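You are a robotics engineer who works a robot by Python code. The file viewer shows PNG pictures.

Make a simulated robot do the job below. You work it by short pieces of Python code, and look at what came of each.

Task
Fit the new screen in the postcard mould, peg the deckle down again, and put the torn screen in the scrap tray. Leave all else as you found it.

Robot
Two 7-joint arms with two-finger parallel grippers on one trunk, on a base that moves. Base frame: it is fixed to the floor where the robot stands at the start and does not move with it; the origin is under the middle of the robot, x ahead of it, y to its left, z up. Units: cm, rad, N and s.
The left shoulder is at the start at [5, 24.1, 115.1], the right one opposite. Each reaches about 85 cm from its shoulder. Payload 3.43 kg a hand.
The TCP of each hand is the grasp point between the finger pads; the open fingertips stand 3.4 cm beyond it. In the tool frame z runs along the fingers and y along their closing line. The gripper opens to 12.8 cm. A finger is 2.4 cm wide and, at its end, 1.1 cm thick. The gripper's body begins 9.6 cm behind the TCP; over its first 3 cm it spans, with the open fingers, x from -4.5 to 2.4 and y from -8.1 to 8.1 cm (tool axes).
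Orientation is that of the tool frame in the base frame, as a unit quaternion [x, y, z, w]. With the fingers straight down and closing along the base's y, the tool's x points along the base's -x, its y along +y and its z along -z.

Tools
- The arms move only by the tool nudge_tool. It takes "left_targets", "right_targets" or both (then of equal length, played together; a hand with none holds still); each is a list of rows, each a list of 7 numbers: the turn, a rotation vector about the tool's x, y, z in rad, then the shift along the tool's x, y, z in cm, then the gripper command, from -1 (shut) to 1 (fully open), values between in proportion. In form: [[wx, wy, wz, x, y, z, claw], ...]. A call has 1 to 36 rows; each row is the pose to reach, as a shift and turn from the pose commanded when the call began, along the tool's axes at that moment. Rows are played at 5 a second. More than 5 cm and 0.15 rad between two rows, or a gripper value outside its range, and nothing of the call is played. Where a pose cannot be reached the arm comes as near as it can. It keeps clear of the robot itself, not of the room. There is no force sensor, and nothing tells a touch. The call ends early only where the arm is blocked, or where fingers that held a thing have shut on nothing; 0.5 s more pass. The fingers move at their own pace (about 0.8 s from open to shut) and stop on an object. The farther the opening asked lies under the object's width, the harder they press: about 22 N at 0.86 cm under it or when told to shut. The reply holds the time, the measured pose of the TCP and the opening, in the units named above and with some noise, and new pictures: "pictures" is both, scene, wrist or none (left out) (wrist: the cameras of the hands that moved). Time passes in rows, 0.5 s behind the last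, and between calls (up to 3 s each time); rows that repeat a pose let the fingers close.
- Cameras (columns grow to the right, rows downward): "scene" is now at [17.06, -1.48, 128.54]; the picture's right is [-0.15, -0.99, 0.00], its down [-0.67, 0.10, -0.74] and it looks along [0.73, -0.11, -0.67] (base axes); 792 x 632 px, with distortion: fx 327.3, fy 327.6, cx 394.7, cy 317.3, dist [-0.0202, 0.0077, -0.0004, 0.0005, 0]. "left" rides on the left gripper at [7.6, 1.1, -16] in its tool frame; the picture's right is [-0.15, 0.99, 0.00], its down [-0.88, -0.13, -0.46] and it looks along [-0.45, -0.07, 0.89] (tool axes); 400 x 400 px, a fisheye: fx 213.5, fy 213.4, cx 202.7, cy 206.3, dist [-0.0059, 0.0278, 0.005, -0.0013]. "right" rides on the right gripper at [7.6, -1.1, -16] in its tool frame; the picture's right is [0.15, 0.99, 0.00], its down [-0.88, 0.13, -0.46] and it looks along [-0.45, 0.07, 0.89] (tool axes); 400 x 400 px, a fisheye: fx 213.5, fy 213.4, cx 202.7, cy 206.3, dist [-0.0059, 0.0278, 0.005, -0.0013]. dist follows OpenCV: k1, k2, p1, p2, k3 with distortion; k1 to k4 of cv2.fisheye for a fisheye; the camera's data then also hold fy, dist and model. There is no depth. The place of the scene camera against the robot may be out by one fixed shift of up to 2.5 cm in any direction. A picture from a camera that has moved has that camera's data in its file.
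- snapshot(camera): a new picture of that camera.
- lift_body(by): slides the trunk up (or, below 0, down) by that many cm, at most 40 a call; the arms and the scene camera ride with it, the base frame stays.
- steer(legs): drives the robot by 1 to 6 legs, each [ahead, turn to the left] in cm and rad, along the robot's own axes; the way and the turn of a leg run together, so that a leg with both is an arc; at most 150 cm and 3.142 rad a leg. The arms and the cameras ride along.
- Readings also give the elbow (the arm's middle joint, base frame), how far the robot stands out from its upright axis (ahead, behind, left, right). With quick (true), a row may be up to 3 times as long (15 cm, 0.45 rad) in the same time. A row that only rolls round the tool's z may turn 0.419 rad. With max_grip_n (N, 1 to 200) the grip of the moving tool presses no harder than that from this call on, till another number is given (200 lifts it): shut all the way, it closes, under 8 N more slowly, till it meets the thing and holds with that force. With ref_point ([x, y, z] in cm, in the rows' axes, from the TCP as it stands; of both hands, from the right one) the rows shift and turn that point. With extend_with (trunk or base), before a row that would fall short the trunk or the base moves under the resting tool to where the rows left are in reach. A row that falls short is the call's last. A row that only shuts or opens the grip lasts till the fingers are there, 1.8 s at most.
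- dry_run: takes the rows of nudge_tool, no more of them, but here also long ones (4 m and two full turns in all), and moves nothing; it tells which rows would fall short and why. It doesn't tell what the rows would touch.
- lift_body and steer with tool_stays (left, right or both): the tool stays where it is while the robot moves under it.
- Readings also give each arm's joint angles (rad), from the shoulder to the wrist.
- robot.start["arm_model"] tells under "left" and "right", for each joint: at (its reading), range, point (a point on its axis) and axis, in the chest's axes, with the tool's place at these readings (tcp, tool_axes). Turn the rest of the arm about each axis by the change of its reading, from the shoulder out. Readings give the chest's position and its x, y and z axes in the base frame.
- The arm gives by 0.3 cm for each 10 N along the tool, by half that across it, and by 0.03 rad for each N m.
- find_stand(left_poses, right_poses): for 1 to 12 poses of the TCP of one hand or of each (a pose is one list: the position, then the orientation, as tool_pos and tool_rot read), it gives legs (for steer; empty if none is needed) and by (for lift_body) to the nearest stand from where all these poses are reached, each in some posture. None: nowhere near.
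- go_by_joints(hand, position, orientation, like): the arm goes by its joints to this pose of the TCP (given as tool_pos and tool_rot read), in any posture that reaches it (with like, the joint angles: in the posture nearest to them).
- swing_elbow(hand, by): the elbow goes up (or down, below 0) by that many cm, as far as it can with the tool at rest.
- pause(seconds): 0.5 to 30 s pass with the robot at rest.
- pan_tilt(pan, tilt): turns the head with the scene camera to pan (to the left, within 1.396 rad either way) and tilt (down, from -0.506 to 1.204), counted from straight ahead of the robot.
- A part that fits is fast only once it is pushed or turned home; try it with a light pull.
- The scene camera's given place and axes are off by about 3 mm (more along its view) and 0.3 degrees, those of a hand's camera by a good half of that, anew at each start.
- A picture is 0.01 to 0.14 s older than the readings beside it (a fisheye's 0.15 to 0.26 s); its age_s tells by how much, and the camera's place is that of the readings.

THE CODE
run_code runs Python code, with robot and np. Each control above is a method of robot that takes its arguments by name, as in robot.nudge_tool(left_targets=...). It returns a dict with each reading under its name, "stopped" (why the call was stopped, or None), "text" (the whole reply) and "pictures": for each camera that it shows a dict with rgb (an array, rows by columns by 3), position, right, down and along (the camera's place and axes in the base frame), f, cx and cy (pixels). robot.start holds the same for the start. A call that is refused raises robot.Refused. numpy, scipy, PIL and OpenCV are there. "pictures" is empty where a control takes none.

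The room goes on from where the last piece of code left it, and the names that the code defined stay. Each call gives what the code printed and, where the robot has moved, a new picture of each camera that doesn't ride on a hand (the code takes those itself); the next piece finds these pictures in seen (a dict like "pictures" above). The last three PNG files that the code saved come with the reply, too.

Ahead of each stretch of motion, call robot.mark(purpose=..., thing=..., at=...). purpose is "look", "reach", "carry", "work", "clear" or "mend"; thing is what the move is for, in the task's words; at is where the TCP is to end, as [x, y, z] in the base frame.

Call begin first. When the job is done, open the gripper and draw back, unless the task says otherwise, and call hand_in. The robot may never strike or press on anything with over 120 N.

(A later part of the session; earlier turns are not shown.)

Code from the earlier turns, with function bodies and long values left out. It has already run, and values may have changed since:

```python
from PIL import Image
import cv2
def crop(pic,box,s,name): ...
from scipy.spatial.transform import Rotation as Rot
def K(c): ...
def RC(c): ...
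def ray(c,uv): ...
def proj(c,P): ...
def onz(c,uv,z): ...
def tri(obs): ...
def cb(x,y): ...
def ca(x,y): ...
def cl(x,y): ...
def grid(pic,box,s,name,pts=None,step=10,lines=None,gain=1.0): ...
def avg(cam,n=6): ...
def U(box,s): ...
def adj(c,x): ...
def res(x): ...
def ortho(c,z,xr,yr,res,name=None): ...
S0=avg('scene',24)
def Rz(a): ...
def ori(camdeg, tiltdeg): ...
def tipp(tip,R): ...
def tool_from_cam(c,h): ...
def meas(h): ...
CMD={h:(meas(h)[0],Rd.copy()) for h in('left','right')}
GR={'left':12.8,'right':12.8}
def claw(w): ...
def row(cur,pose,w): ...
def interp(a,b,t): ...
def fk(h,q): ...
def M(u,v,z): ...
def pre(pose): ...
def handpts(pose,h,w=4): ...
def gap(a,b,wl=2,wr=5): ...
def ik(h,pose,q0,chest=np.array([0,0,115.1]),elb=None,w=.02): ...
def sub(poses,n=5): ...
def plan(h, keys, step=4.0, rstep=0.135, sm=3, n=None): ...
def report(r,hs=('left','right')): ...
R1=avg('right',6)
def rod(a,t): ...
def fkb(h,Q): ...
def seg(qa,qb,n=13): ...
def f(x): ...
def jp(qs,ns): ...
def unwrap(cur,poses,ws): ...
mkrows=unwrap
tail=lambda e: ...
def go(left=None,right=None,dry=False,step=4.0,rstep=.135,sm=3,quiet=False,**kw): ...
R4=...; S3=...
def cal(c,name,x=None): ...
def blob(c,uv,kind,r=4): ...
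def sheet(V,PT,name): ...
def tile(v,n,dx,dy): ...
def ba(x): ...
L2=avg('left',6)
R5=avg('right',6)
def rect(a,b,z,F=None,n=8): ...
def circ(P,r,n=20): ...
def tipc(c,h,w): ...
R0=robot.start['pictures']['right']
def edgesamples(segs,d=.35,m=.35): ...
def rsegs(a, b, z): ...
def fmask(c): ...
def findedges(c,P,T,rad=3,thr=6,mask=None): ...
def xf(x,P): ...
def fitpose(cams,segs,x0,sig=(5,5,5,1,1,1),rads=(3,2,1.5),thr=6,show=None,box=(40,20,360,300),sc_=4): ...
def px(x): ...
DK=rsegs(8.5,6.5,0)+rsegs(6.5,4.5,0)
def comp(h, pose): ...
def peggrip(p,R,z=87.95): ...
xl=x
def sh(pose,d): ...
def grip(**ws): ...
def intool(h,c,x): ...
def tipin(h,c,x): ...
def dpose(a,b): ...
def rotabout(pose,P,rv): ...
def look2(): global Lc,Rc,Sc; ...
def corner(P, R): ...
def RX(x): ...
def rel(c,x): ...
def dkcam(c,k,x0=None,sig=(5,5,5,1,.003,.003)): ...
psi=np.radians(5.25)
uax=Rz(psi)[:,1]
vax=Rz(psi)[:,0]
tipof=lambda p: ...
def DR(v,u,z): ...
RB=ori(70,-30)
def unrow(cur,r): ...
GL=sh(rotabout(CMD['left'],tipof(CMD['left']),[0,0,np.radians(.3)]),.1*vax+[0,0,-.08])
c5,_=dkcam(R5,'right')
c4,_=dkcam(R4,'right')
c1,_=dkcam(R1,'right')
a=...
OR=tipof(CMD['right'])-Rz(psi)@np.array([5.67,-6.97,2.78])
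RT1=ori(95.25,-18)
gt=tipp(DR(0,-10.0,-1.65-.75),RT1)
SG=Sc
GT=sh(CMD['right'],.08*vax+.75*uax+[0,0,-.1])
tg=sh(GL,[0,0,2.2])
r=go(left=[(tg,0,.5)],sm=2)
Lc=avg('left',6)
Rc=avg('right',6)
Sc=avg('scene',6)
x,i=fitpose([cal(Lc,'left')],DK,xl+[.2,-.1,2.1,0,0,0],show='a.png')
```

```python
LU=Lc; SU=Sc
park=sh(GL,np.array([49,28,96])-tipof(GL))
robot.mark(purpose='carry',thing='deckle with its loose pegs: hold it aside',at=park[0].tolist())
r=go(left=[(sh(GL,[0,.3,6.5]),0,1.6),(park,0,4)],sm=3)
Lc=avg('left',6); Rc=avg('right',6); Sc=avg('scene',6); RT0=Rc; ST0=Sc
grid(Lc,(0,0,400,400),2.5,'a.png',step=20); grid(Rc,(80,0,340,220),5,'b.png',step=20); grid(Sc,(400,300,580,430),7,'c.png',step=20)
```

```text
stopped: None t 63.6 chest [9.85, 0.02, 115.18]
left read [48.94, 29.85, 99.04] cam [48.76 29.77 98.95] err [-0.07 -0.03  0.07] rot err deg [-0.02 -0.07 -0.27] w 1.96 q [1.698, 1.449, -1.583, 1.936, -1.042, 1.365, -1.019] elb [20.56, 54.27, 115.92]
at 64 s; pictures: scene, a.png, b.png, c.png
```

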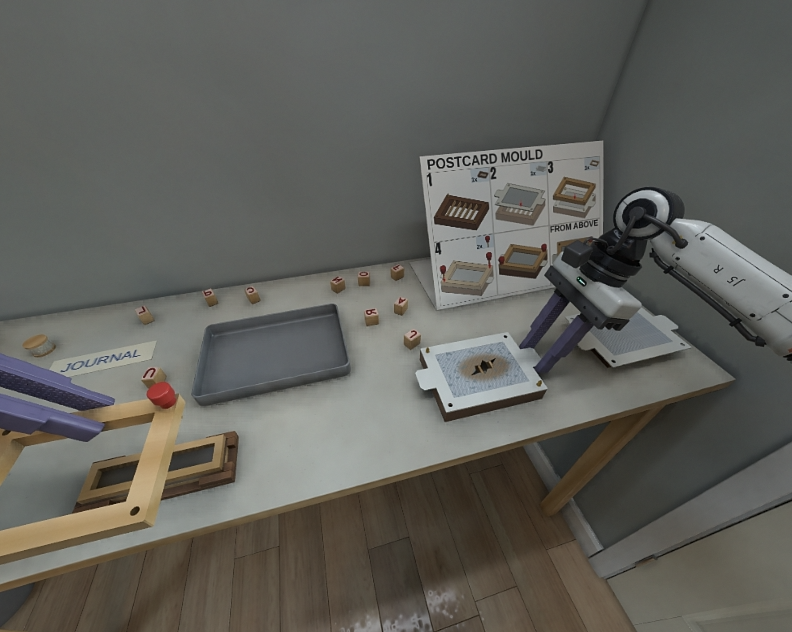

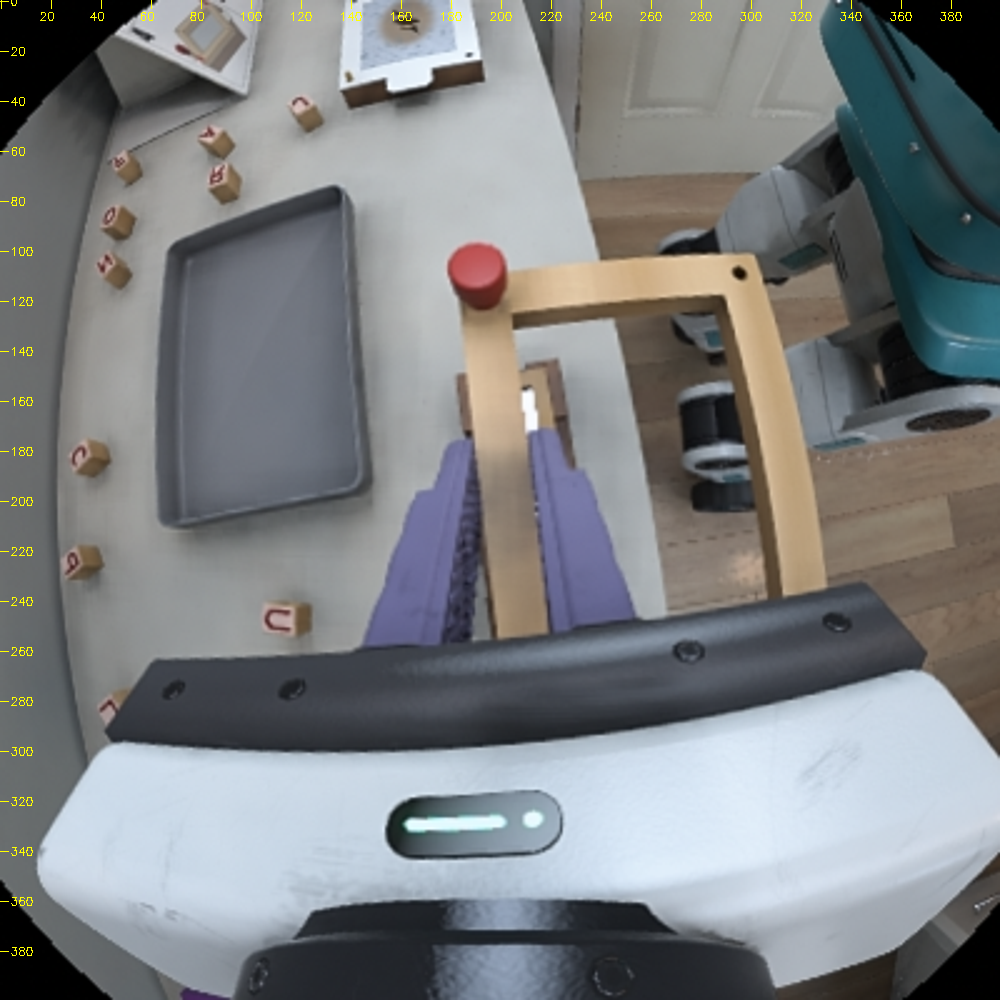

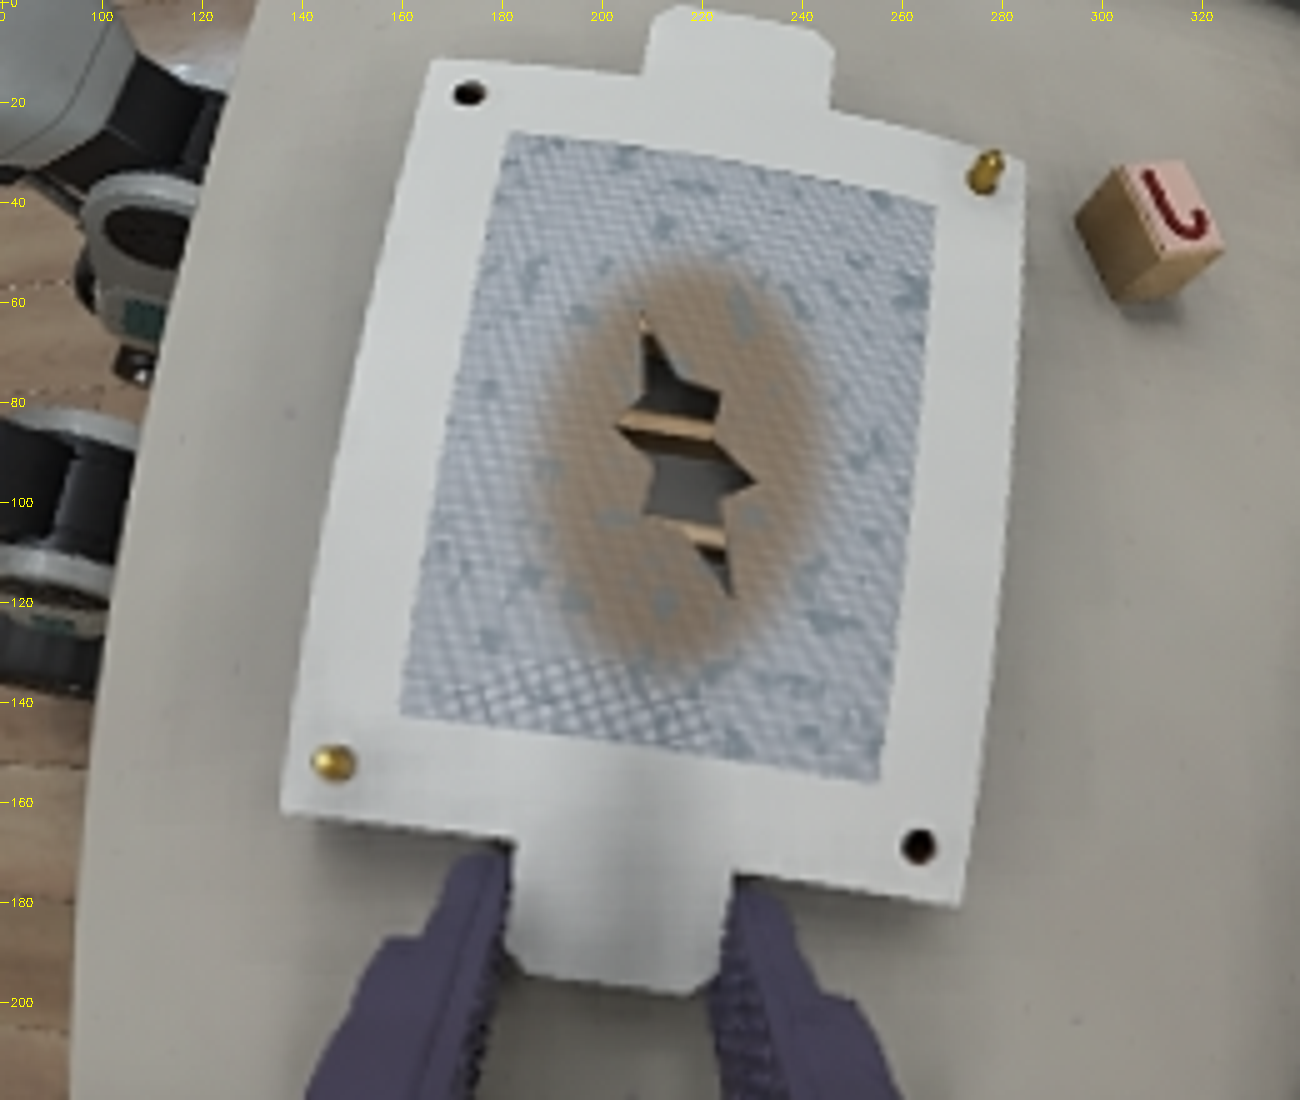

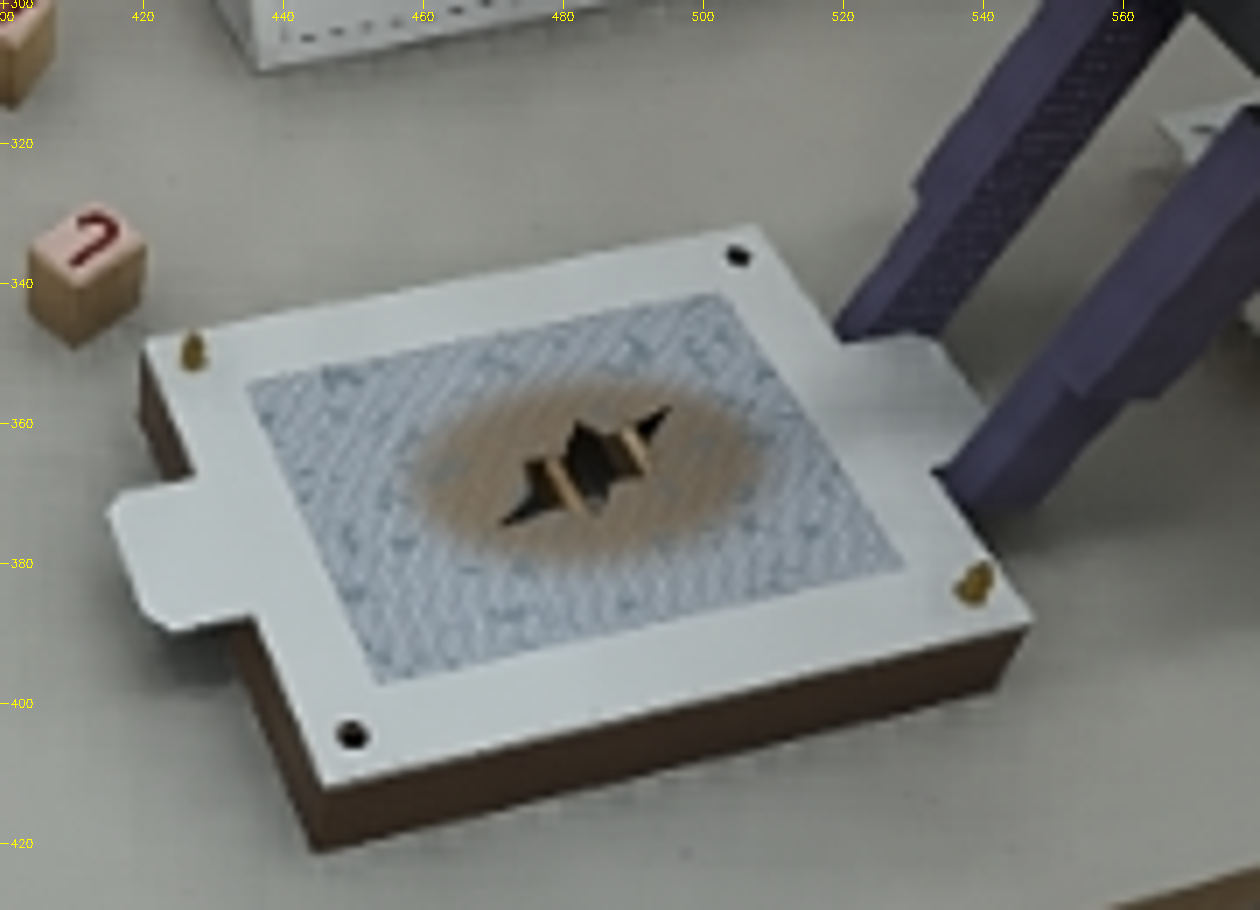

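```python
def poly(c,z=0): return [((a[0],a[1],z),(b[0],b[1],z)) for a,b in zip(c[:-1],c[1:])]
SO=poly([(2,8.5),(6.5,8.5),(6.5,-8.5),(2,-8.5)])+poly([(-2,8.5),(-6.5,8.5),(-6.5,-8.5),(-2,-8.5)])+poly([(1.5,10.9),(-1.5,10.9)])+poly([(1.5,-10.9),(-1.5,-10.9)])+poly([(2,8.5),(2,10.4)])+poly([(-2,8.5),(-2,10.4)])
SC=SO+rsegs(6.5,4.5,0)
def fmask(c):
    im=c['rgb'].astype(float); R,G,B=im[...,0],im[...,1],im[...,2]
    m=(B>G*1.16+1)&(R>=G*1.02)
    if c['model']=='fisheye':
        dark=(im.max(2)<75); dark[:225]=False; dark=cv2.morphologyEx(dark.astype(np.uint8),cv2.MORPH_OPEN,np.ones((7,7)))>0; m|=dark; m[243:]=True
    m=cv2.morphologyEx(m.astype(np.uint8),cv2.MORPH_OPEN,np.ones((3,3)))
    return cv2.dilate(m,np.ones((7,7)))>0
xs0=np.array([58.15,-19.9,84.6,psi,0,0])
xs,i=fitpose([cal(RT0,'right')],SC,xs0,rads=(4,3,2,1.5)); print(px(xs),i,tipin('right',RT0,xs))
xss,i=fitpose([cal(ST0,'scene')],SC,xs0); print(px(xss),i)
tg=sh(GT,[0,0,2.5])
robot.mark(purpose='carry',thing='torn screen: lift it off the pins',at=tg[0].tolist())
r=go(right=[(tg,0,.55)],sm=2)
Rc=avg('right',6); Sc=avg('scene',6)
x,i=fitpose([cal(Rc,'right')],SC,xs+[0,0,2.5,0,0,0],rads=(5,4,3,2,1.5),show='b.png',box=(80,0,340,220),sc_=5); print(px(x),i,tipin('right',Rc,x))
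x2,i=fitpose([cal(Sc,'scene')],SC,x,show='c.png',box=(400,290,580,430),sc_=7); print(px(x2),i)
```

```text
[ 58.27 -19.82  84.83   5.26  -0.29  -0.33] (276, 0.12) [-0.03 -9.84 -0.94]
[ 58.   -19.78  84.91   5.36   0.05  -0.17] (279, 0.12)
stopped: None t 65.1 chest [9.88, 0.01, 115.18]
right read [59.41, -30.76, 89.67] cam [ 59.27 -30.94  89.56] err [ 0.09 -0.01 -0.02] rot err deg [-0.24  0.15 -0.1 ] w 3.91 q [0.935, 0.881, -0.7, 1.506, -1.696, 1.768, -1.199] elb [32.37, -47.27, 104.18]
[ 58.29 -20.11  87.21   5.33  -0.27  -0.14] (276, 0.12) [-0.03 -9.84 -0.94]
[ 58.04 -19.94  87.28   5.36  -0.11  -0.24] (280, 0.12)
at 65 s; pictures: scene, b.png, c.png
```

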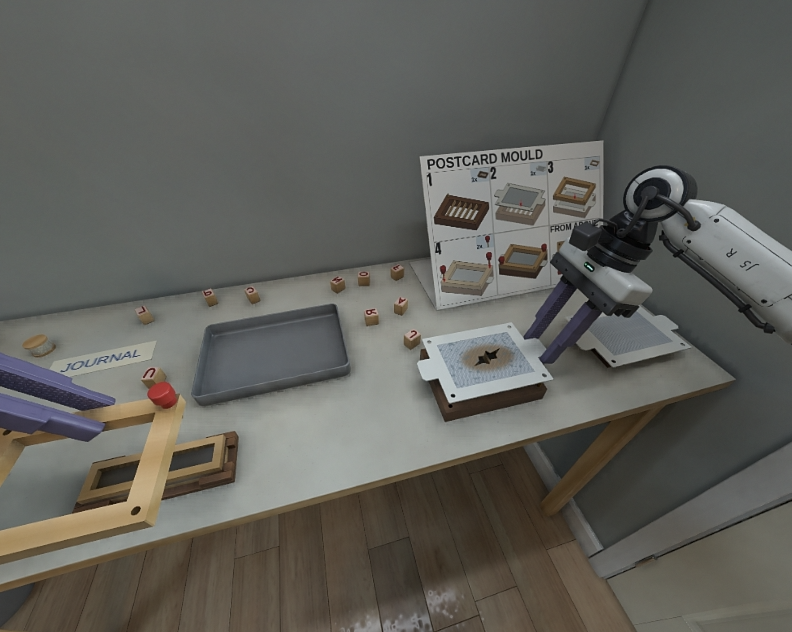

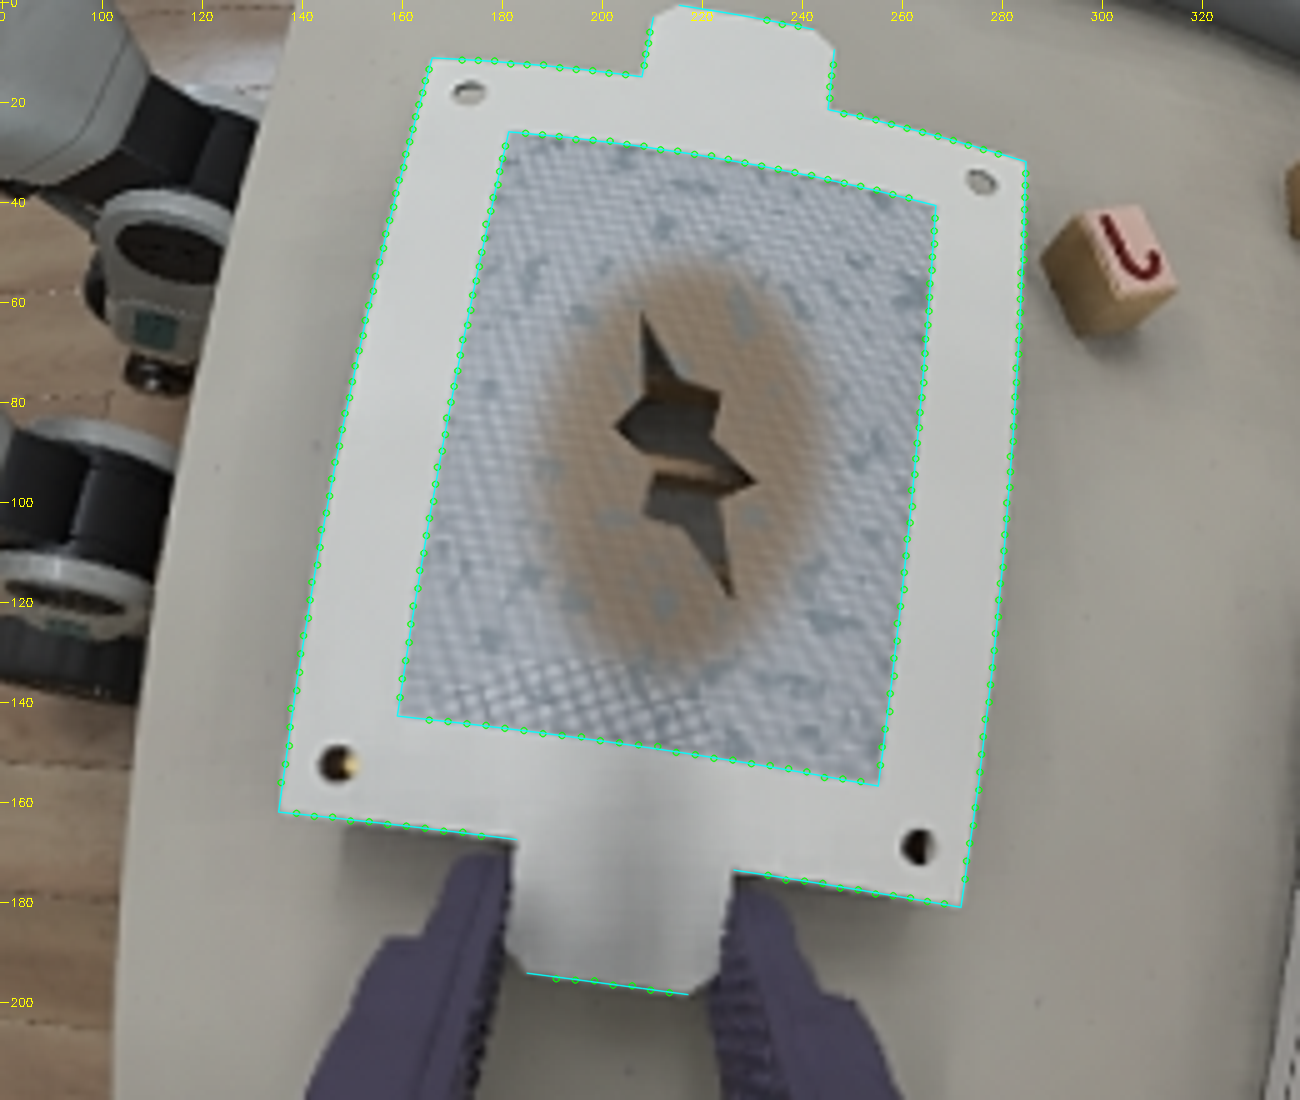

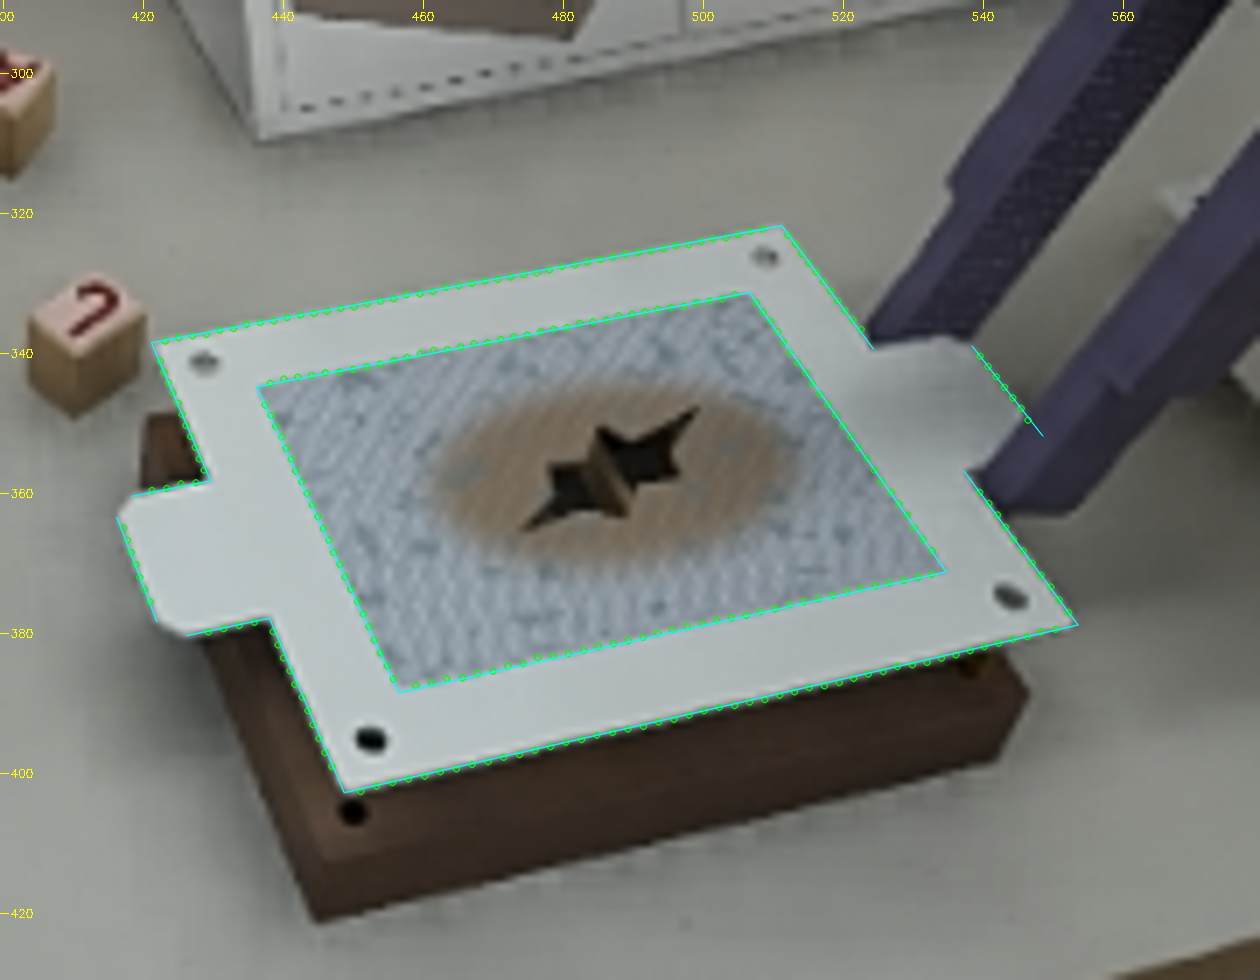

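```python
ty=np.radians(6.8); Tc=np.array([68.8,14.9,0])
def TR(v,u,z): return Tc+Rz(ty)@np.array([v,u,z])
ht=tipp(TR(-.5,.4-9.84,86.2),ori(96.8,-18))
robot.mark(purpose='carry',thing='torn screen to the scrap tray',at=(ht[0]+[0,0,-3.5]).tolist())
r=go(right=[(sh(GT,[0,1,5.5]),0,2.5),(sh(ht,[-.5,-2,3]),0,4),(ht,0,2)])
Rc=avg('right',6); Sc=avg('scene',6); Lc=avg('left',6); SM=Sc
def held(c,h,tipin_,Rt,yaw0):
    p,R=tool_from_cam(c,h); Ro=R@Rt.T@Rz(yaw0); o=p+3.4*R[:,2]-Ro@np.array(tipin_); yaw=np.arctan2(Ro[1,0],Ro[0,0]); rv=Rot.from_matrix(Rz(-yaw)@Ro).as_rotvec(); return np.r_[o,yaw,rv[:2]]
x,i=fitpose([cal(Rc,'right')],SC,held(Rc,'right',[-.03,-9.84,-.94],RT1,psi),rads=(5,4,3,2,1.5),show='b.png',box=(60,0,360,260),sc_=4); print(px(x),i,tipin('right',Rc,x))
x2,i=fitpose([cal(Sc,'scene')],SC,x,rads=(4,3,2)); print(px(x2),i)
x3,i=fitpose([cal(Lc,'left')],SC,x,rads=(4,3,2),show='a.png',box=(20,30,220,240),sc_=5); print(px(x3),i)
grid(Rc,(60,0,360,260),4,'b.png',step=20,lines=[proj(cal(Rc,'right'),rect(12.35,8.35,84.8,TR))])
grid(Sc,(400,300,580,430),7,'c.png',step=20)
```

```text
stopped: None t 68.3 chest [9.88, 0.02, 115.17]
right read [69.61, 4.51, 89.6] cam [69.61  4.42 89.51] err [ 0.07 -0.    0.07] rot err deg [-0.05 -0.14  0.02] w 3.91 q [1.368, -0.129, -1.049, 0.562, -1.868, 1.525, -1.075] elb [44.73, -18.55, 110.01]
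[68.32 15.23 87.21  7.02 -0.17 -0.45] (276, 0.12) [-0.03 -9.84 -0.96]
[68.17 15.39 86.95  6.96 -0.24 -0.41] (269, 0.13)
[68.38 15.12 87.32  7.12  0.2   0.01] (276, 0.12)
at 68 s; pictures: scene, a.png, b.png, c.png
```

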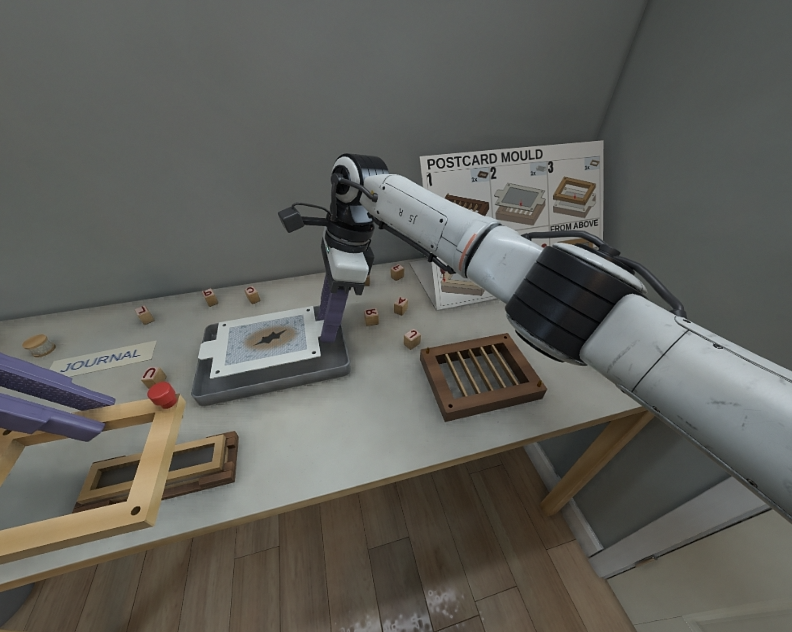

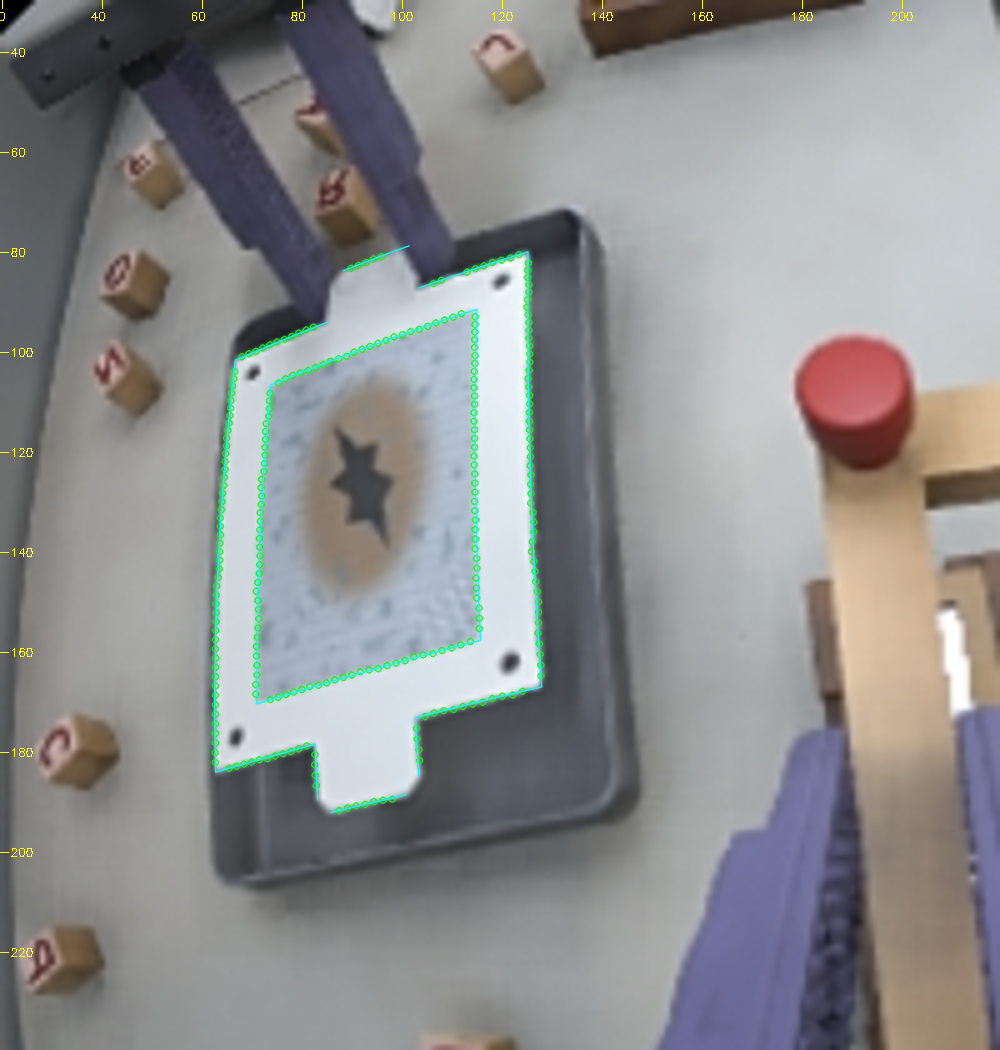

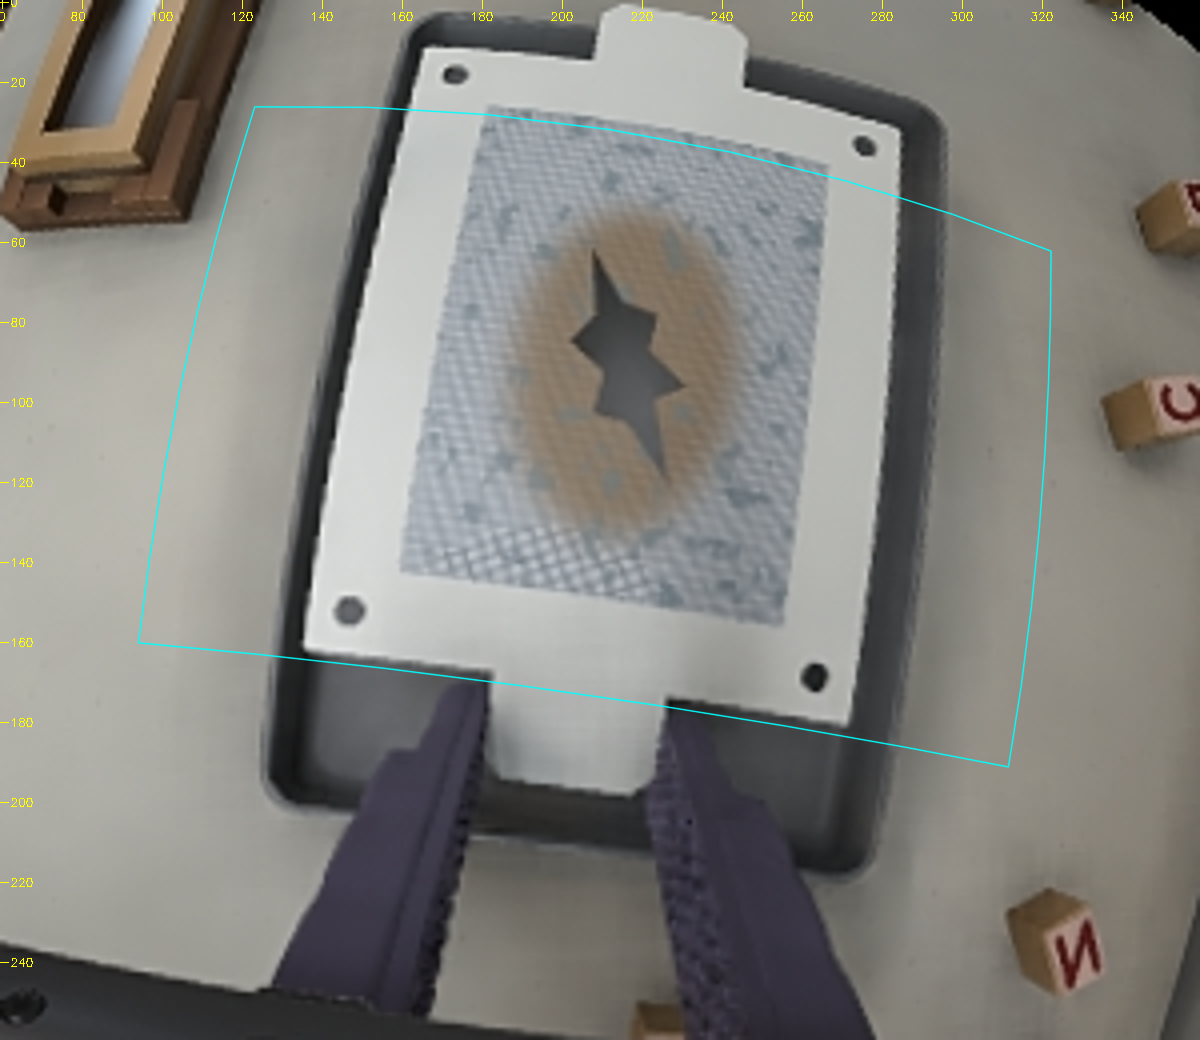

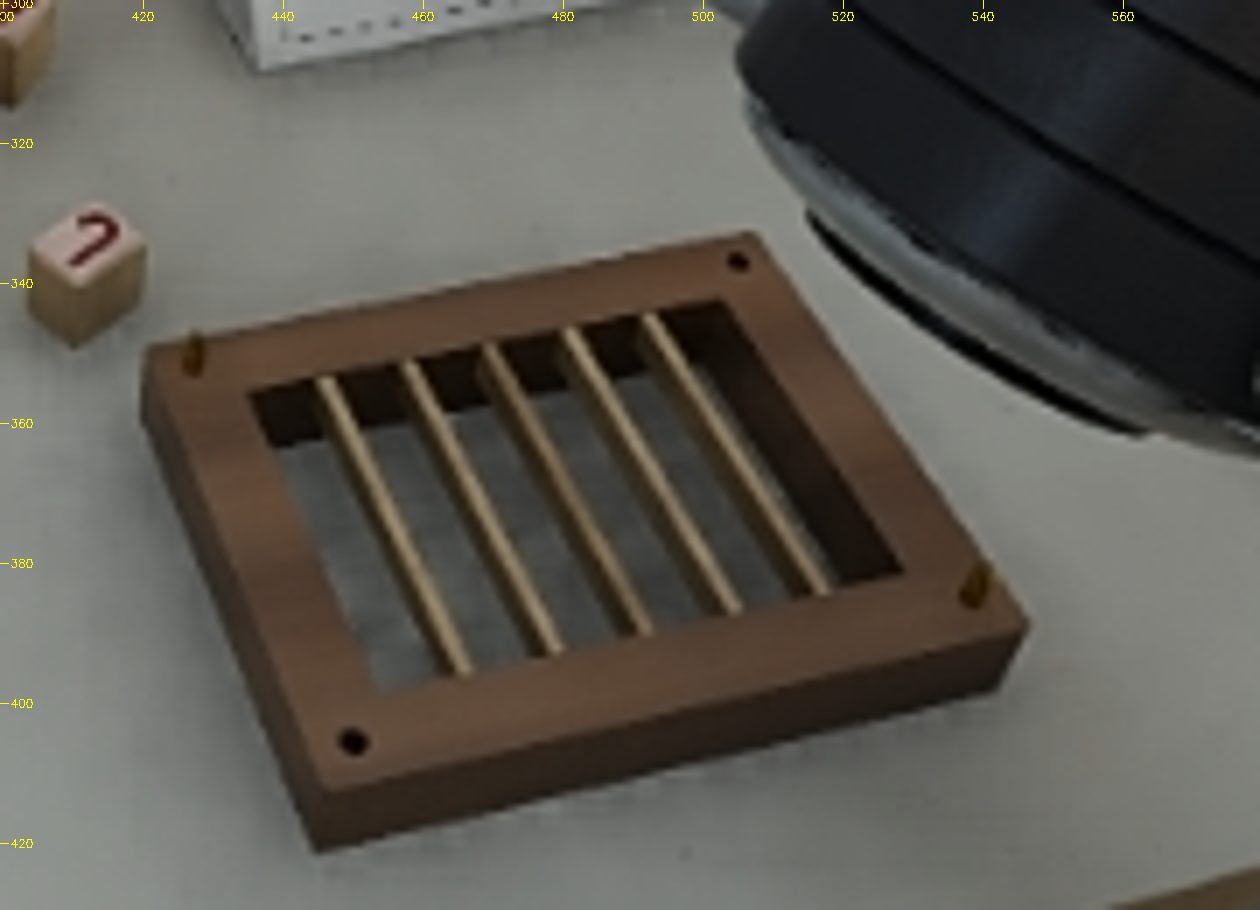

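```python
ur=U((60,0),4); P=onz(cal(Rc,'right'),[ur(570,845),ur(560,25),ur(315,400),ur(930,450)],84.85); Pt=(P-Tc)@Rz(ty); print(Pt)
uc_=(Pt[0,1]+Pt[1,1])/2
dn=tipp(TR(-.6,uc_+.35-9.84,82.8),ori(96.7,-14.8))
if abs(uc_)<.5:
    robot.mark(purpose='carry',thing='torn screen into the scrap tray',at=dn[0].tolist())
    r=go(right=[(dn,0,.9)],sm=2)
    if r and not r['stopped']:
        Ra=avg('right',4)
        robot.mark(purpose='clear',thing='torn screen: let go in the tray',at=dn[0].tolist())
        r=grip(right=6)
        Rc=avg('right',4); Sc=avg('scene',6)
        Image.fromarray(np.hstack([Ra['rgb'][:260,70:340],Rc['rgb'][:260,70:340]])).resize((1350,650),Image.BICUBIC).save('b.png')
xn0=np.array([62.5,-50.1,84.4,np.radians(6.5),0,0])
for v,c,k in[('S0',S0,'scene'),('S3',S3,'scene'),('SG',SG,'scene'),('L2',L2,'left'),('R1',R1,'right')]:
    x,i=fitpose([cal(c,k)],SC,xn0,sig=(5,5,5,1,.001,.001)); print(v,px(x),i)
xn,i=fitpose([cal(S0,'scene'),cal(S3,'scene'),cal(L2,'left'),cal(R1,'right')],SC,xn0,sig=(5,5,5,1,.001,.001)); print(px(xn),i)
```

```text
[[  0.06 -12.27  84.85]
 [ -3.76  12.27  84.85]
 [ -8.3   -1.39  84.85]
 [  8.48   0.13  84.85]]
stopped: None t 69.5 chest [9.88, -0.0, 115.17]
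right read [69.49, 4.65, 86.13] cam [69.51  4.61 86.03] err [ 0.08  0.07 -0.06] rot err deg [ 0.21 -0.14  0.15] w 3.91 q [1.34, -0.175, -1.094, 0.49, -1.899, 1.475, -1.096] elb [44.34, -17.03, 109.25]
stopped: None t 70.3 chest [9.87, 0.01, 115.17]
right read [69.52, 4.62, 86.07] cam [69.45  4.58 86.16] err [0.02 0.04 0.07] rot err deg [-0.04 -0.03  0.12] w 6.03 q [1.344, -0.18, -1.096, 0.476, -1.901, 1.478, -1.1] elb [44.33, -16.68, 108.98]
S0 [ 61.88 -49.38  85.03   6.44  -0.01   0.  ] (279, 0.13)
S3 [ 62.01 -49.47  84.96   6.44  -0.01   0.  ] (279, 0.12)
SG [ 62.03 -49.45  84.96   6.54  -0.    -0.  ] (199, 0.12)
L2 [ 62.53 -49.94  84.5    6.37  -0.01  -0.  ] (252, 0.12)
R1 [ 62.54 -49.79  84.9    6.43   0.     0.  ] (104, 0.1)
[ 62.52 -50.04  84.43   6.39  -0.06  -0.03] (907, 0.25)
at 70 s; pictures: scene, b.png
```

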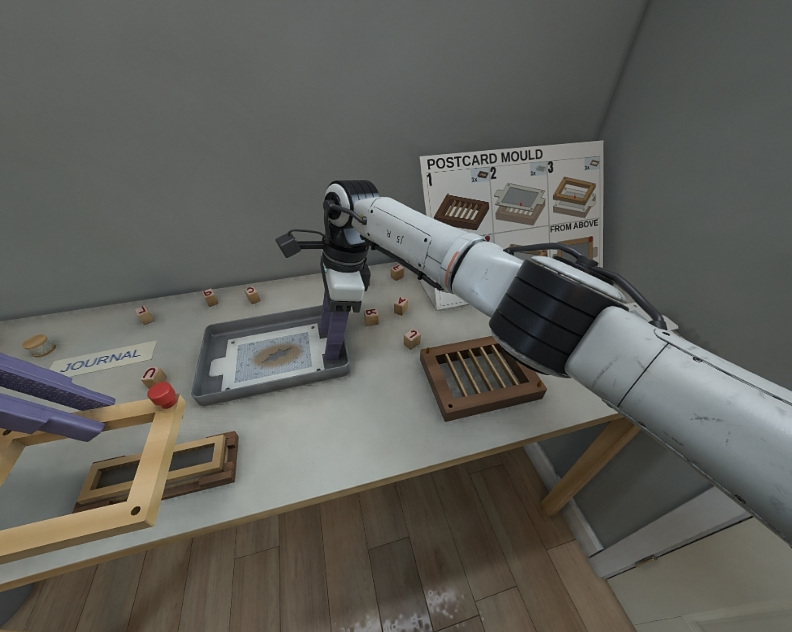

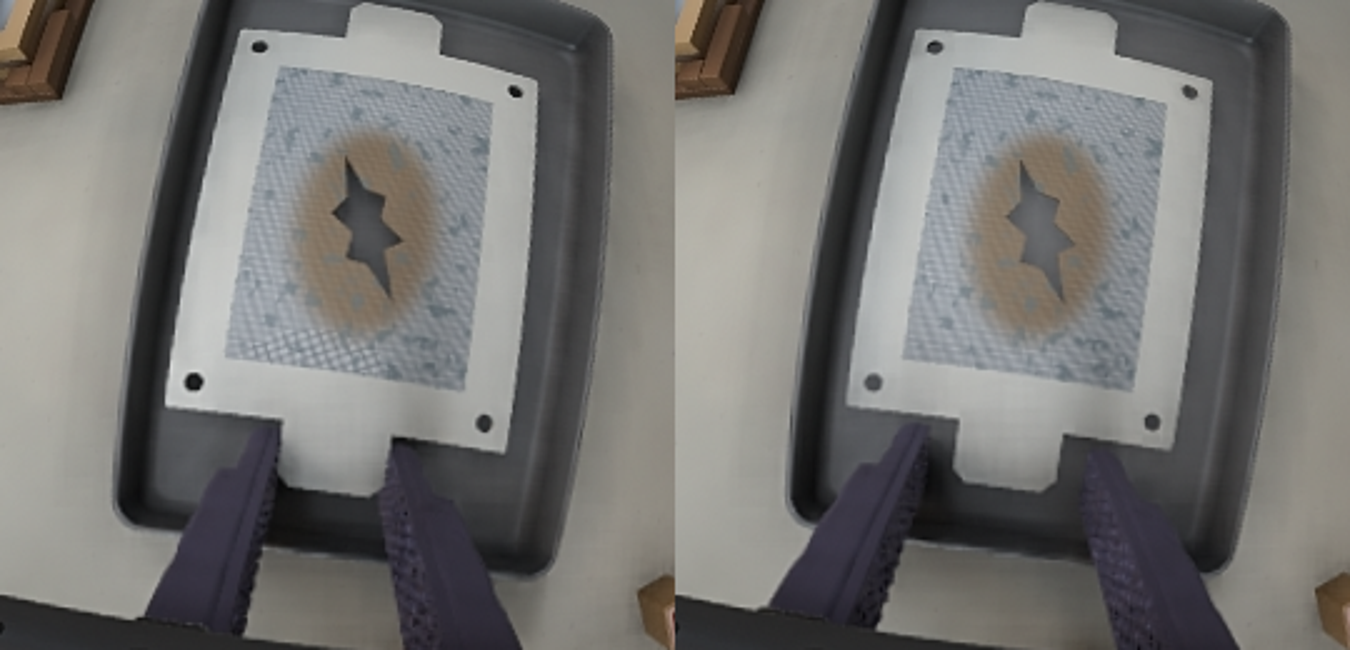

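```python
def NS(v,u,z): return np.array([62.5,-49.9,0])+Rz(np.radians(6.4))@np.array([v,u,z])
s0=cal(S0,'scene')
grid(S0,(470,370,640,570),6,'a.png',gain=1.6,lines=[proj(s0,[NS(v,u,0) for v in np.linspace(-35,35,10)]) for u in(-15,-20)])
grid(S0,(520,0,720,280),4,'b.png',gain=1.8,lines=[proj(s0,[NS(v,u,z) for z in np.linspace(100,150,10)]) for v,u in((37,-15),(37,-20))])
s3=cal(ST0,'scene'); P=onz(s3,[(0,321),(200,291),(410,260),(734,380),(690,344)],81.9); print((P-NS(0,0,0))@Rz(np.radians(6.4)))
r0=cal(R0,'right'); grid(R0,(120,100,300,270),6,'c.png',gain=1.5,lines=[proj(r0,[NS(v,u,0) for v in np.linspace(-35,37,10)]) for u in(-15,-20)])
```

```text
[[ 37.55 119.01  81.9 ]
 [ 37.63  80.6   81.9 ]
 [ 37.5   30.58  81.9 ]
 [-13.25 -12.47  81.9 ]
 [ -4.54 -12.78  81.9 ]]
at 70 s; pictures: a.png, b.png, c.png
```

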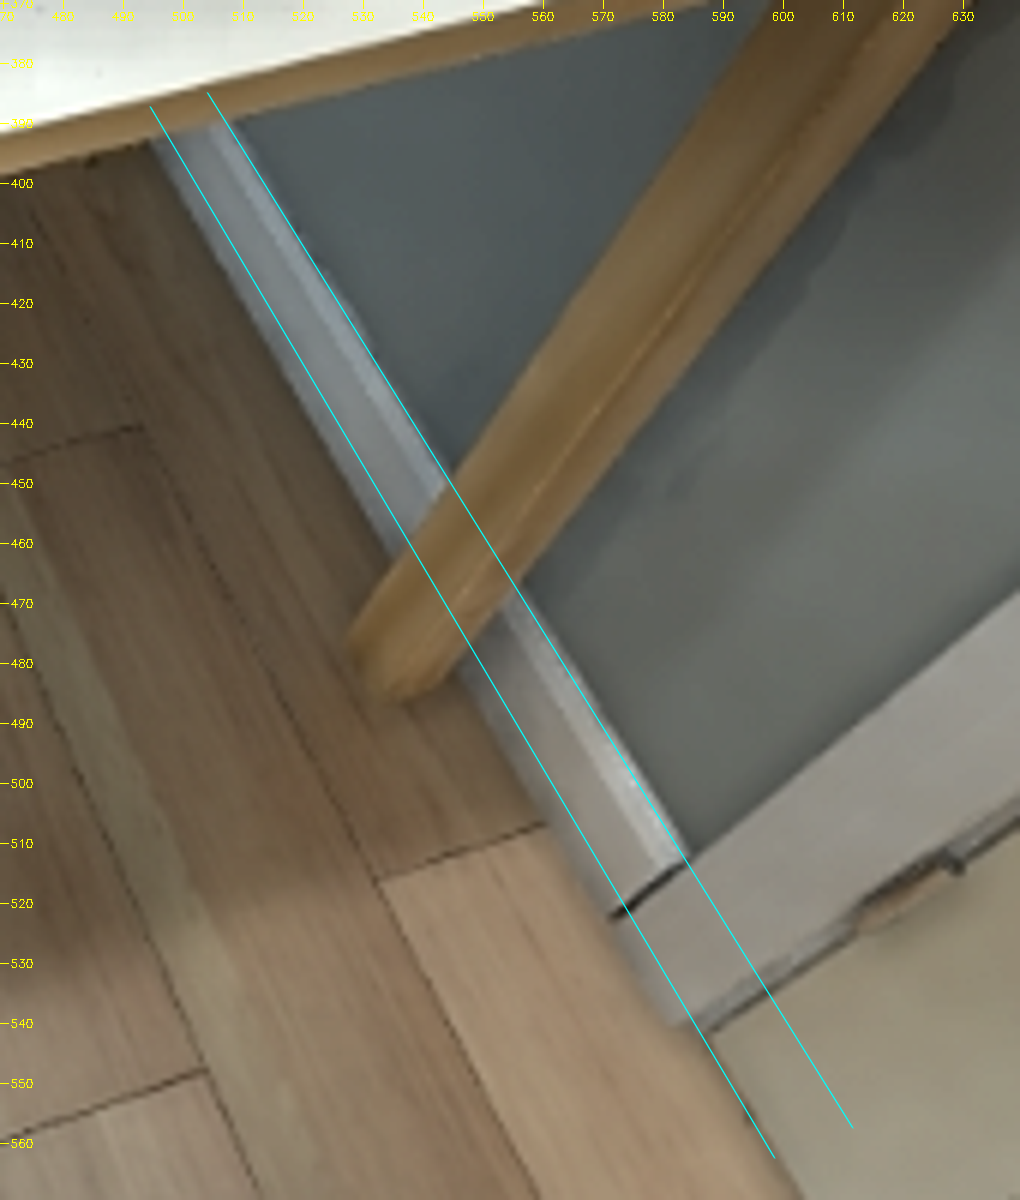

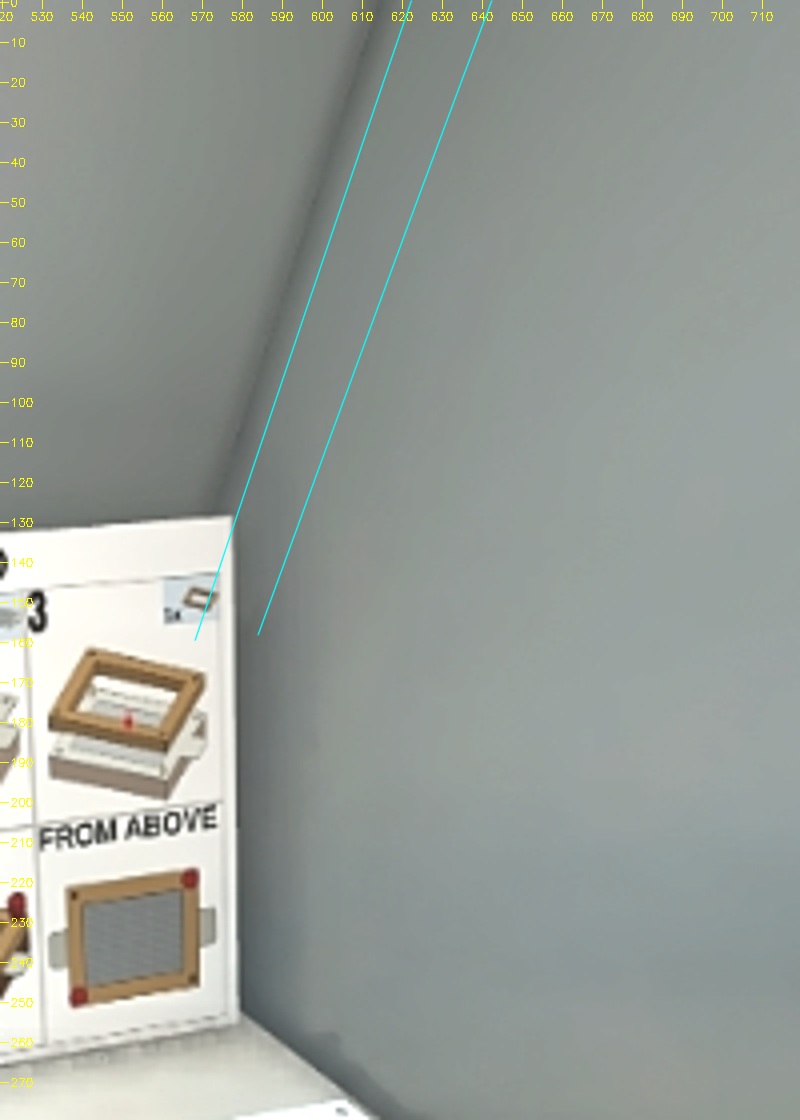

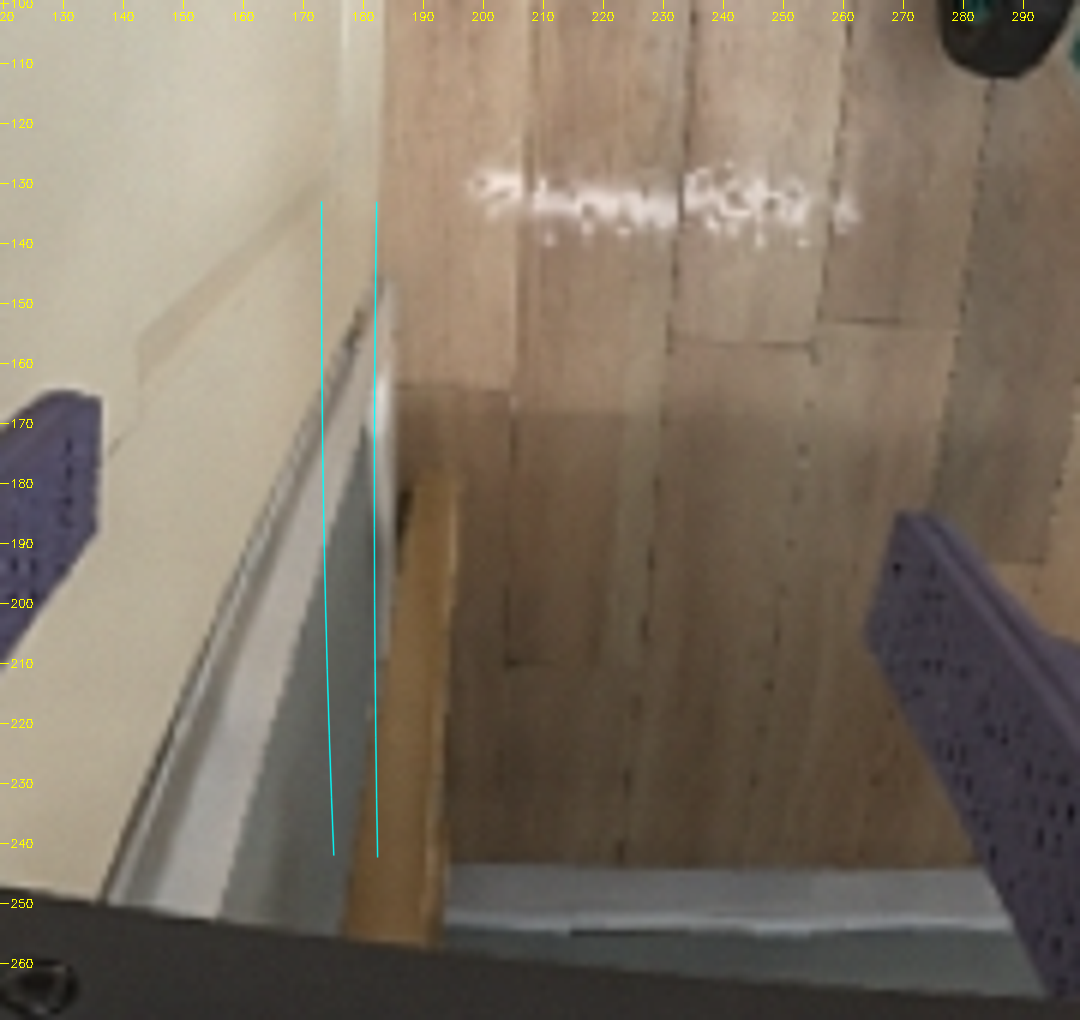

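```python
RT2=ori(96.4,17)
gn=tipp(NS(0,-10.25,83.7),RT2); hn=sh(gn,-3.6*RT2[:,2]-.4*Rz(np.radians(6.4))[:,1])
robot.mark(purpose='reach',thing='new screen, by its right tab',at=gn[0].tolist())
r=go(right=[(sh(CMD['right'],[0,-.5,6.5]),6,3),(tipp([64,-30,92.5],ori(96.5,3)),6,4.5),(sh(hn,[-.5,4.5,4]),6,4.5),(hn,6,2.2)])
Rc=avg('right',6); Sc=avg('scene',6)
x,i=fitpose([cal(Rc,'right')],SC,np.array([62.5,-49.9,84.7,np.radians(6.4),0,0]),rads=(5,4,3,2,1.5),sig=(5,5,5,1,.003,.003),show='b.png',box=(60,0,360,260),sc_=4); print(px(x),i,tipin('right',Rc,x)); xn=x
m=tool_from_cam(Rc,'right'); print(np.degrees(RX(x).T@m[1][:,1]))
```

```text
stopped: None t 74.9 chest [9.84, 0.06, 115.02]
right read [63.54, -58.36, 90.5] cam [ 63.63 -58.4   90.54] err [0.17 0.05 0.14] rot err deg [ 0.26  0.08 -0.12] w 6.03 q [1.398, 1.007, -1.326, 1.007, -1.991, 1.569, -1.696] elb [32.78, -49.4, 112.36]
[ 62.51 -49.8   84.71   6.3   -0.02   0.02] (220, 0.12) [ 0.16 -9.65  2.56]
[57.3  -0.02 -0.03]
at 75 s; pictures: scene, b.png
```

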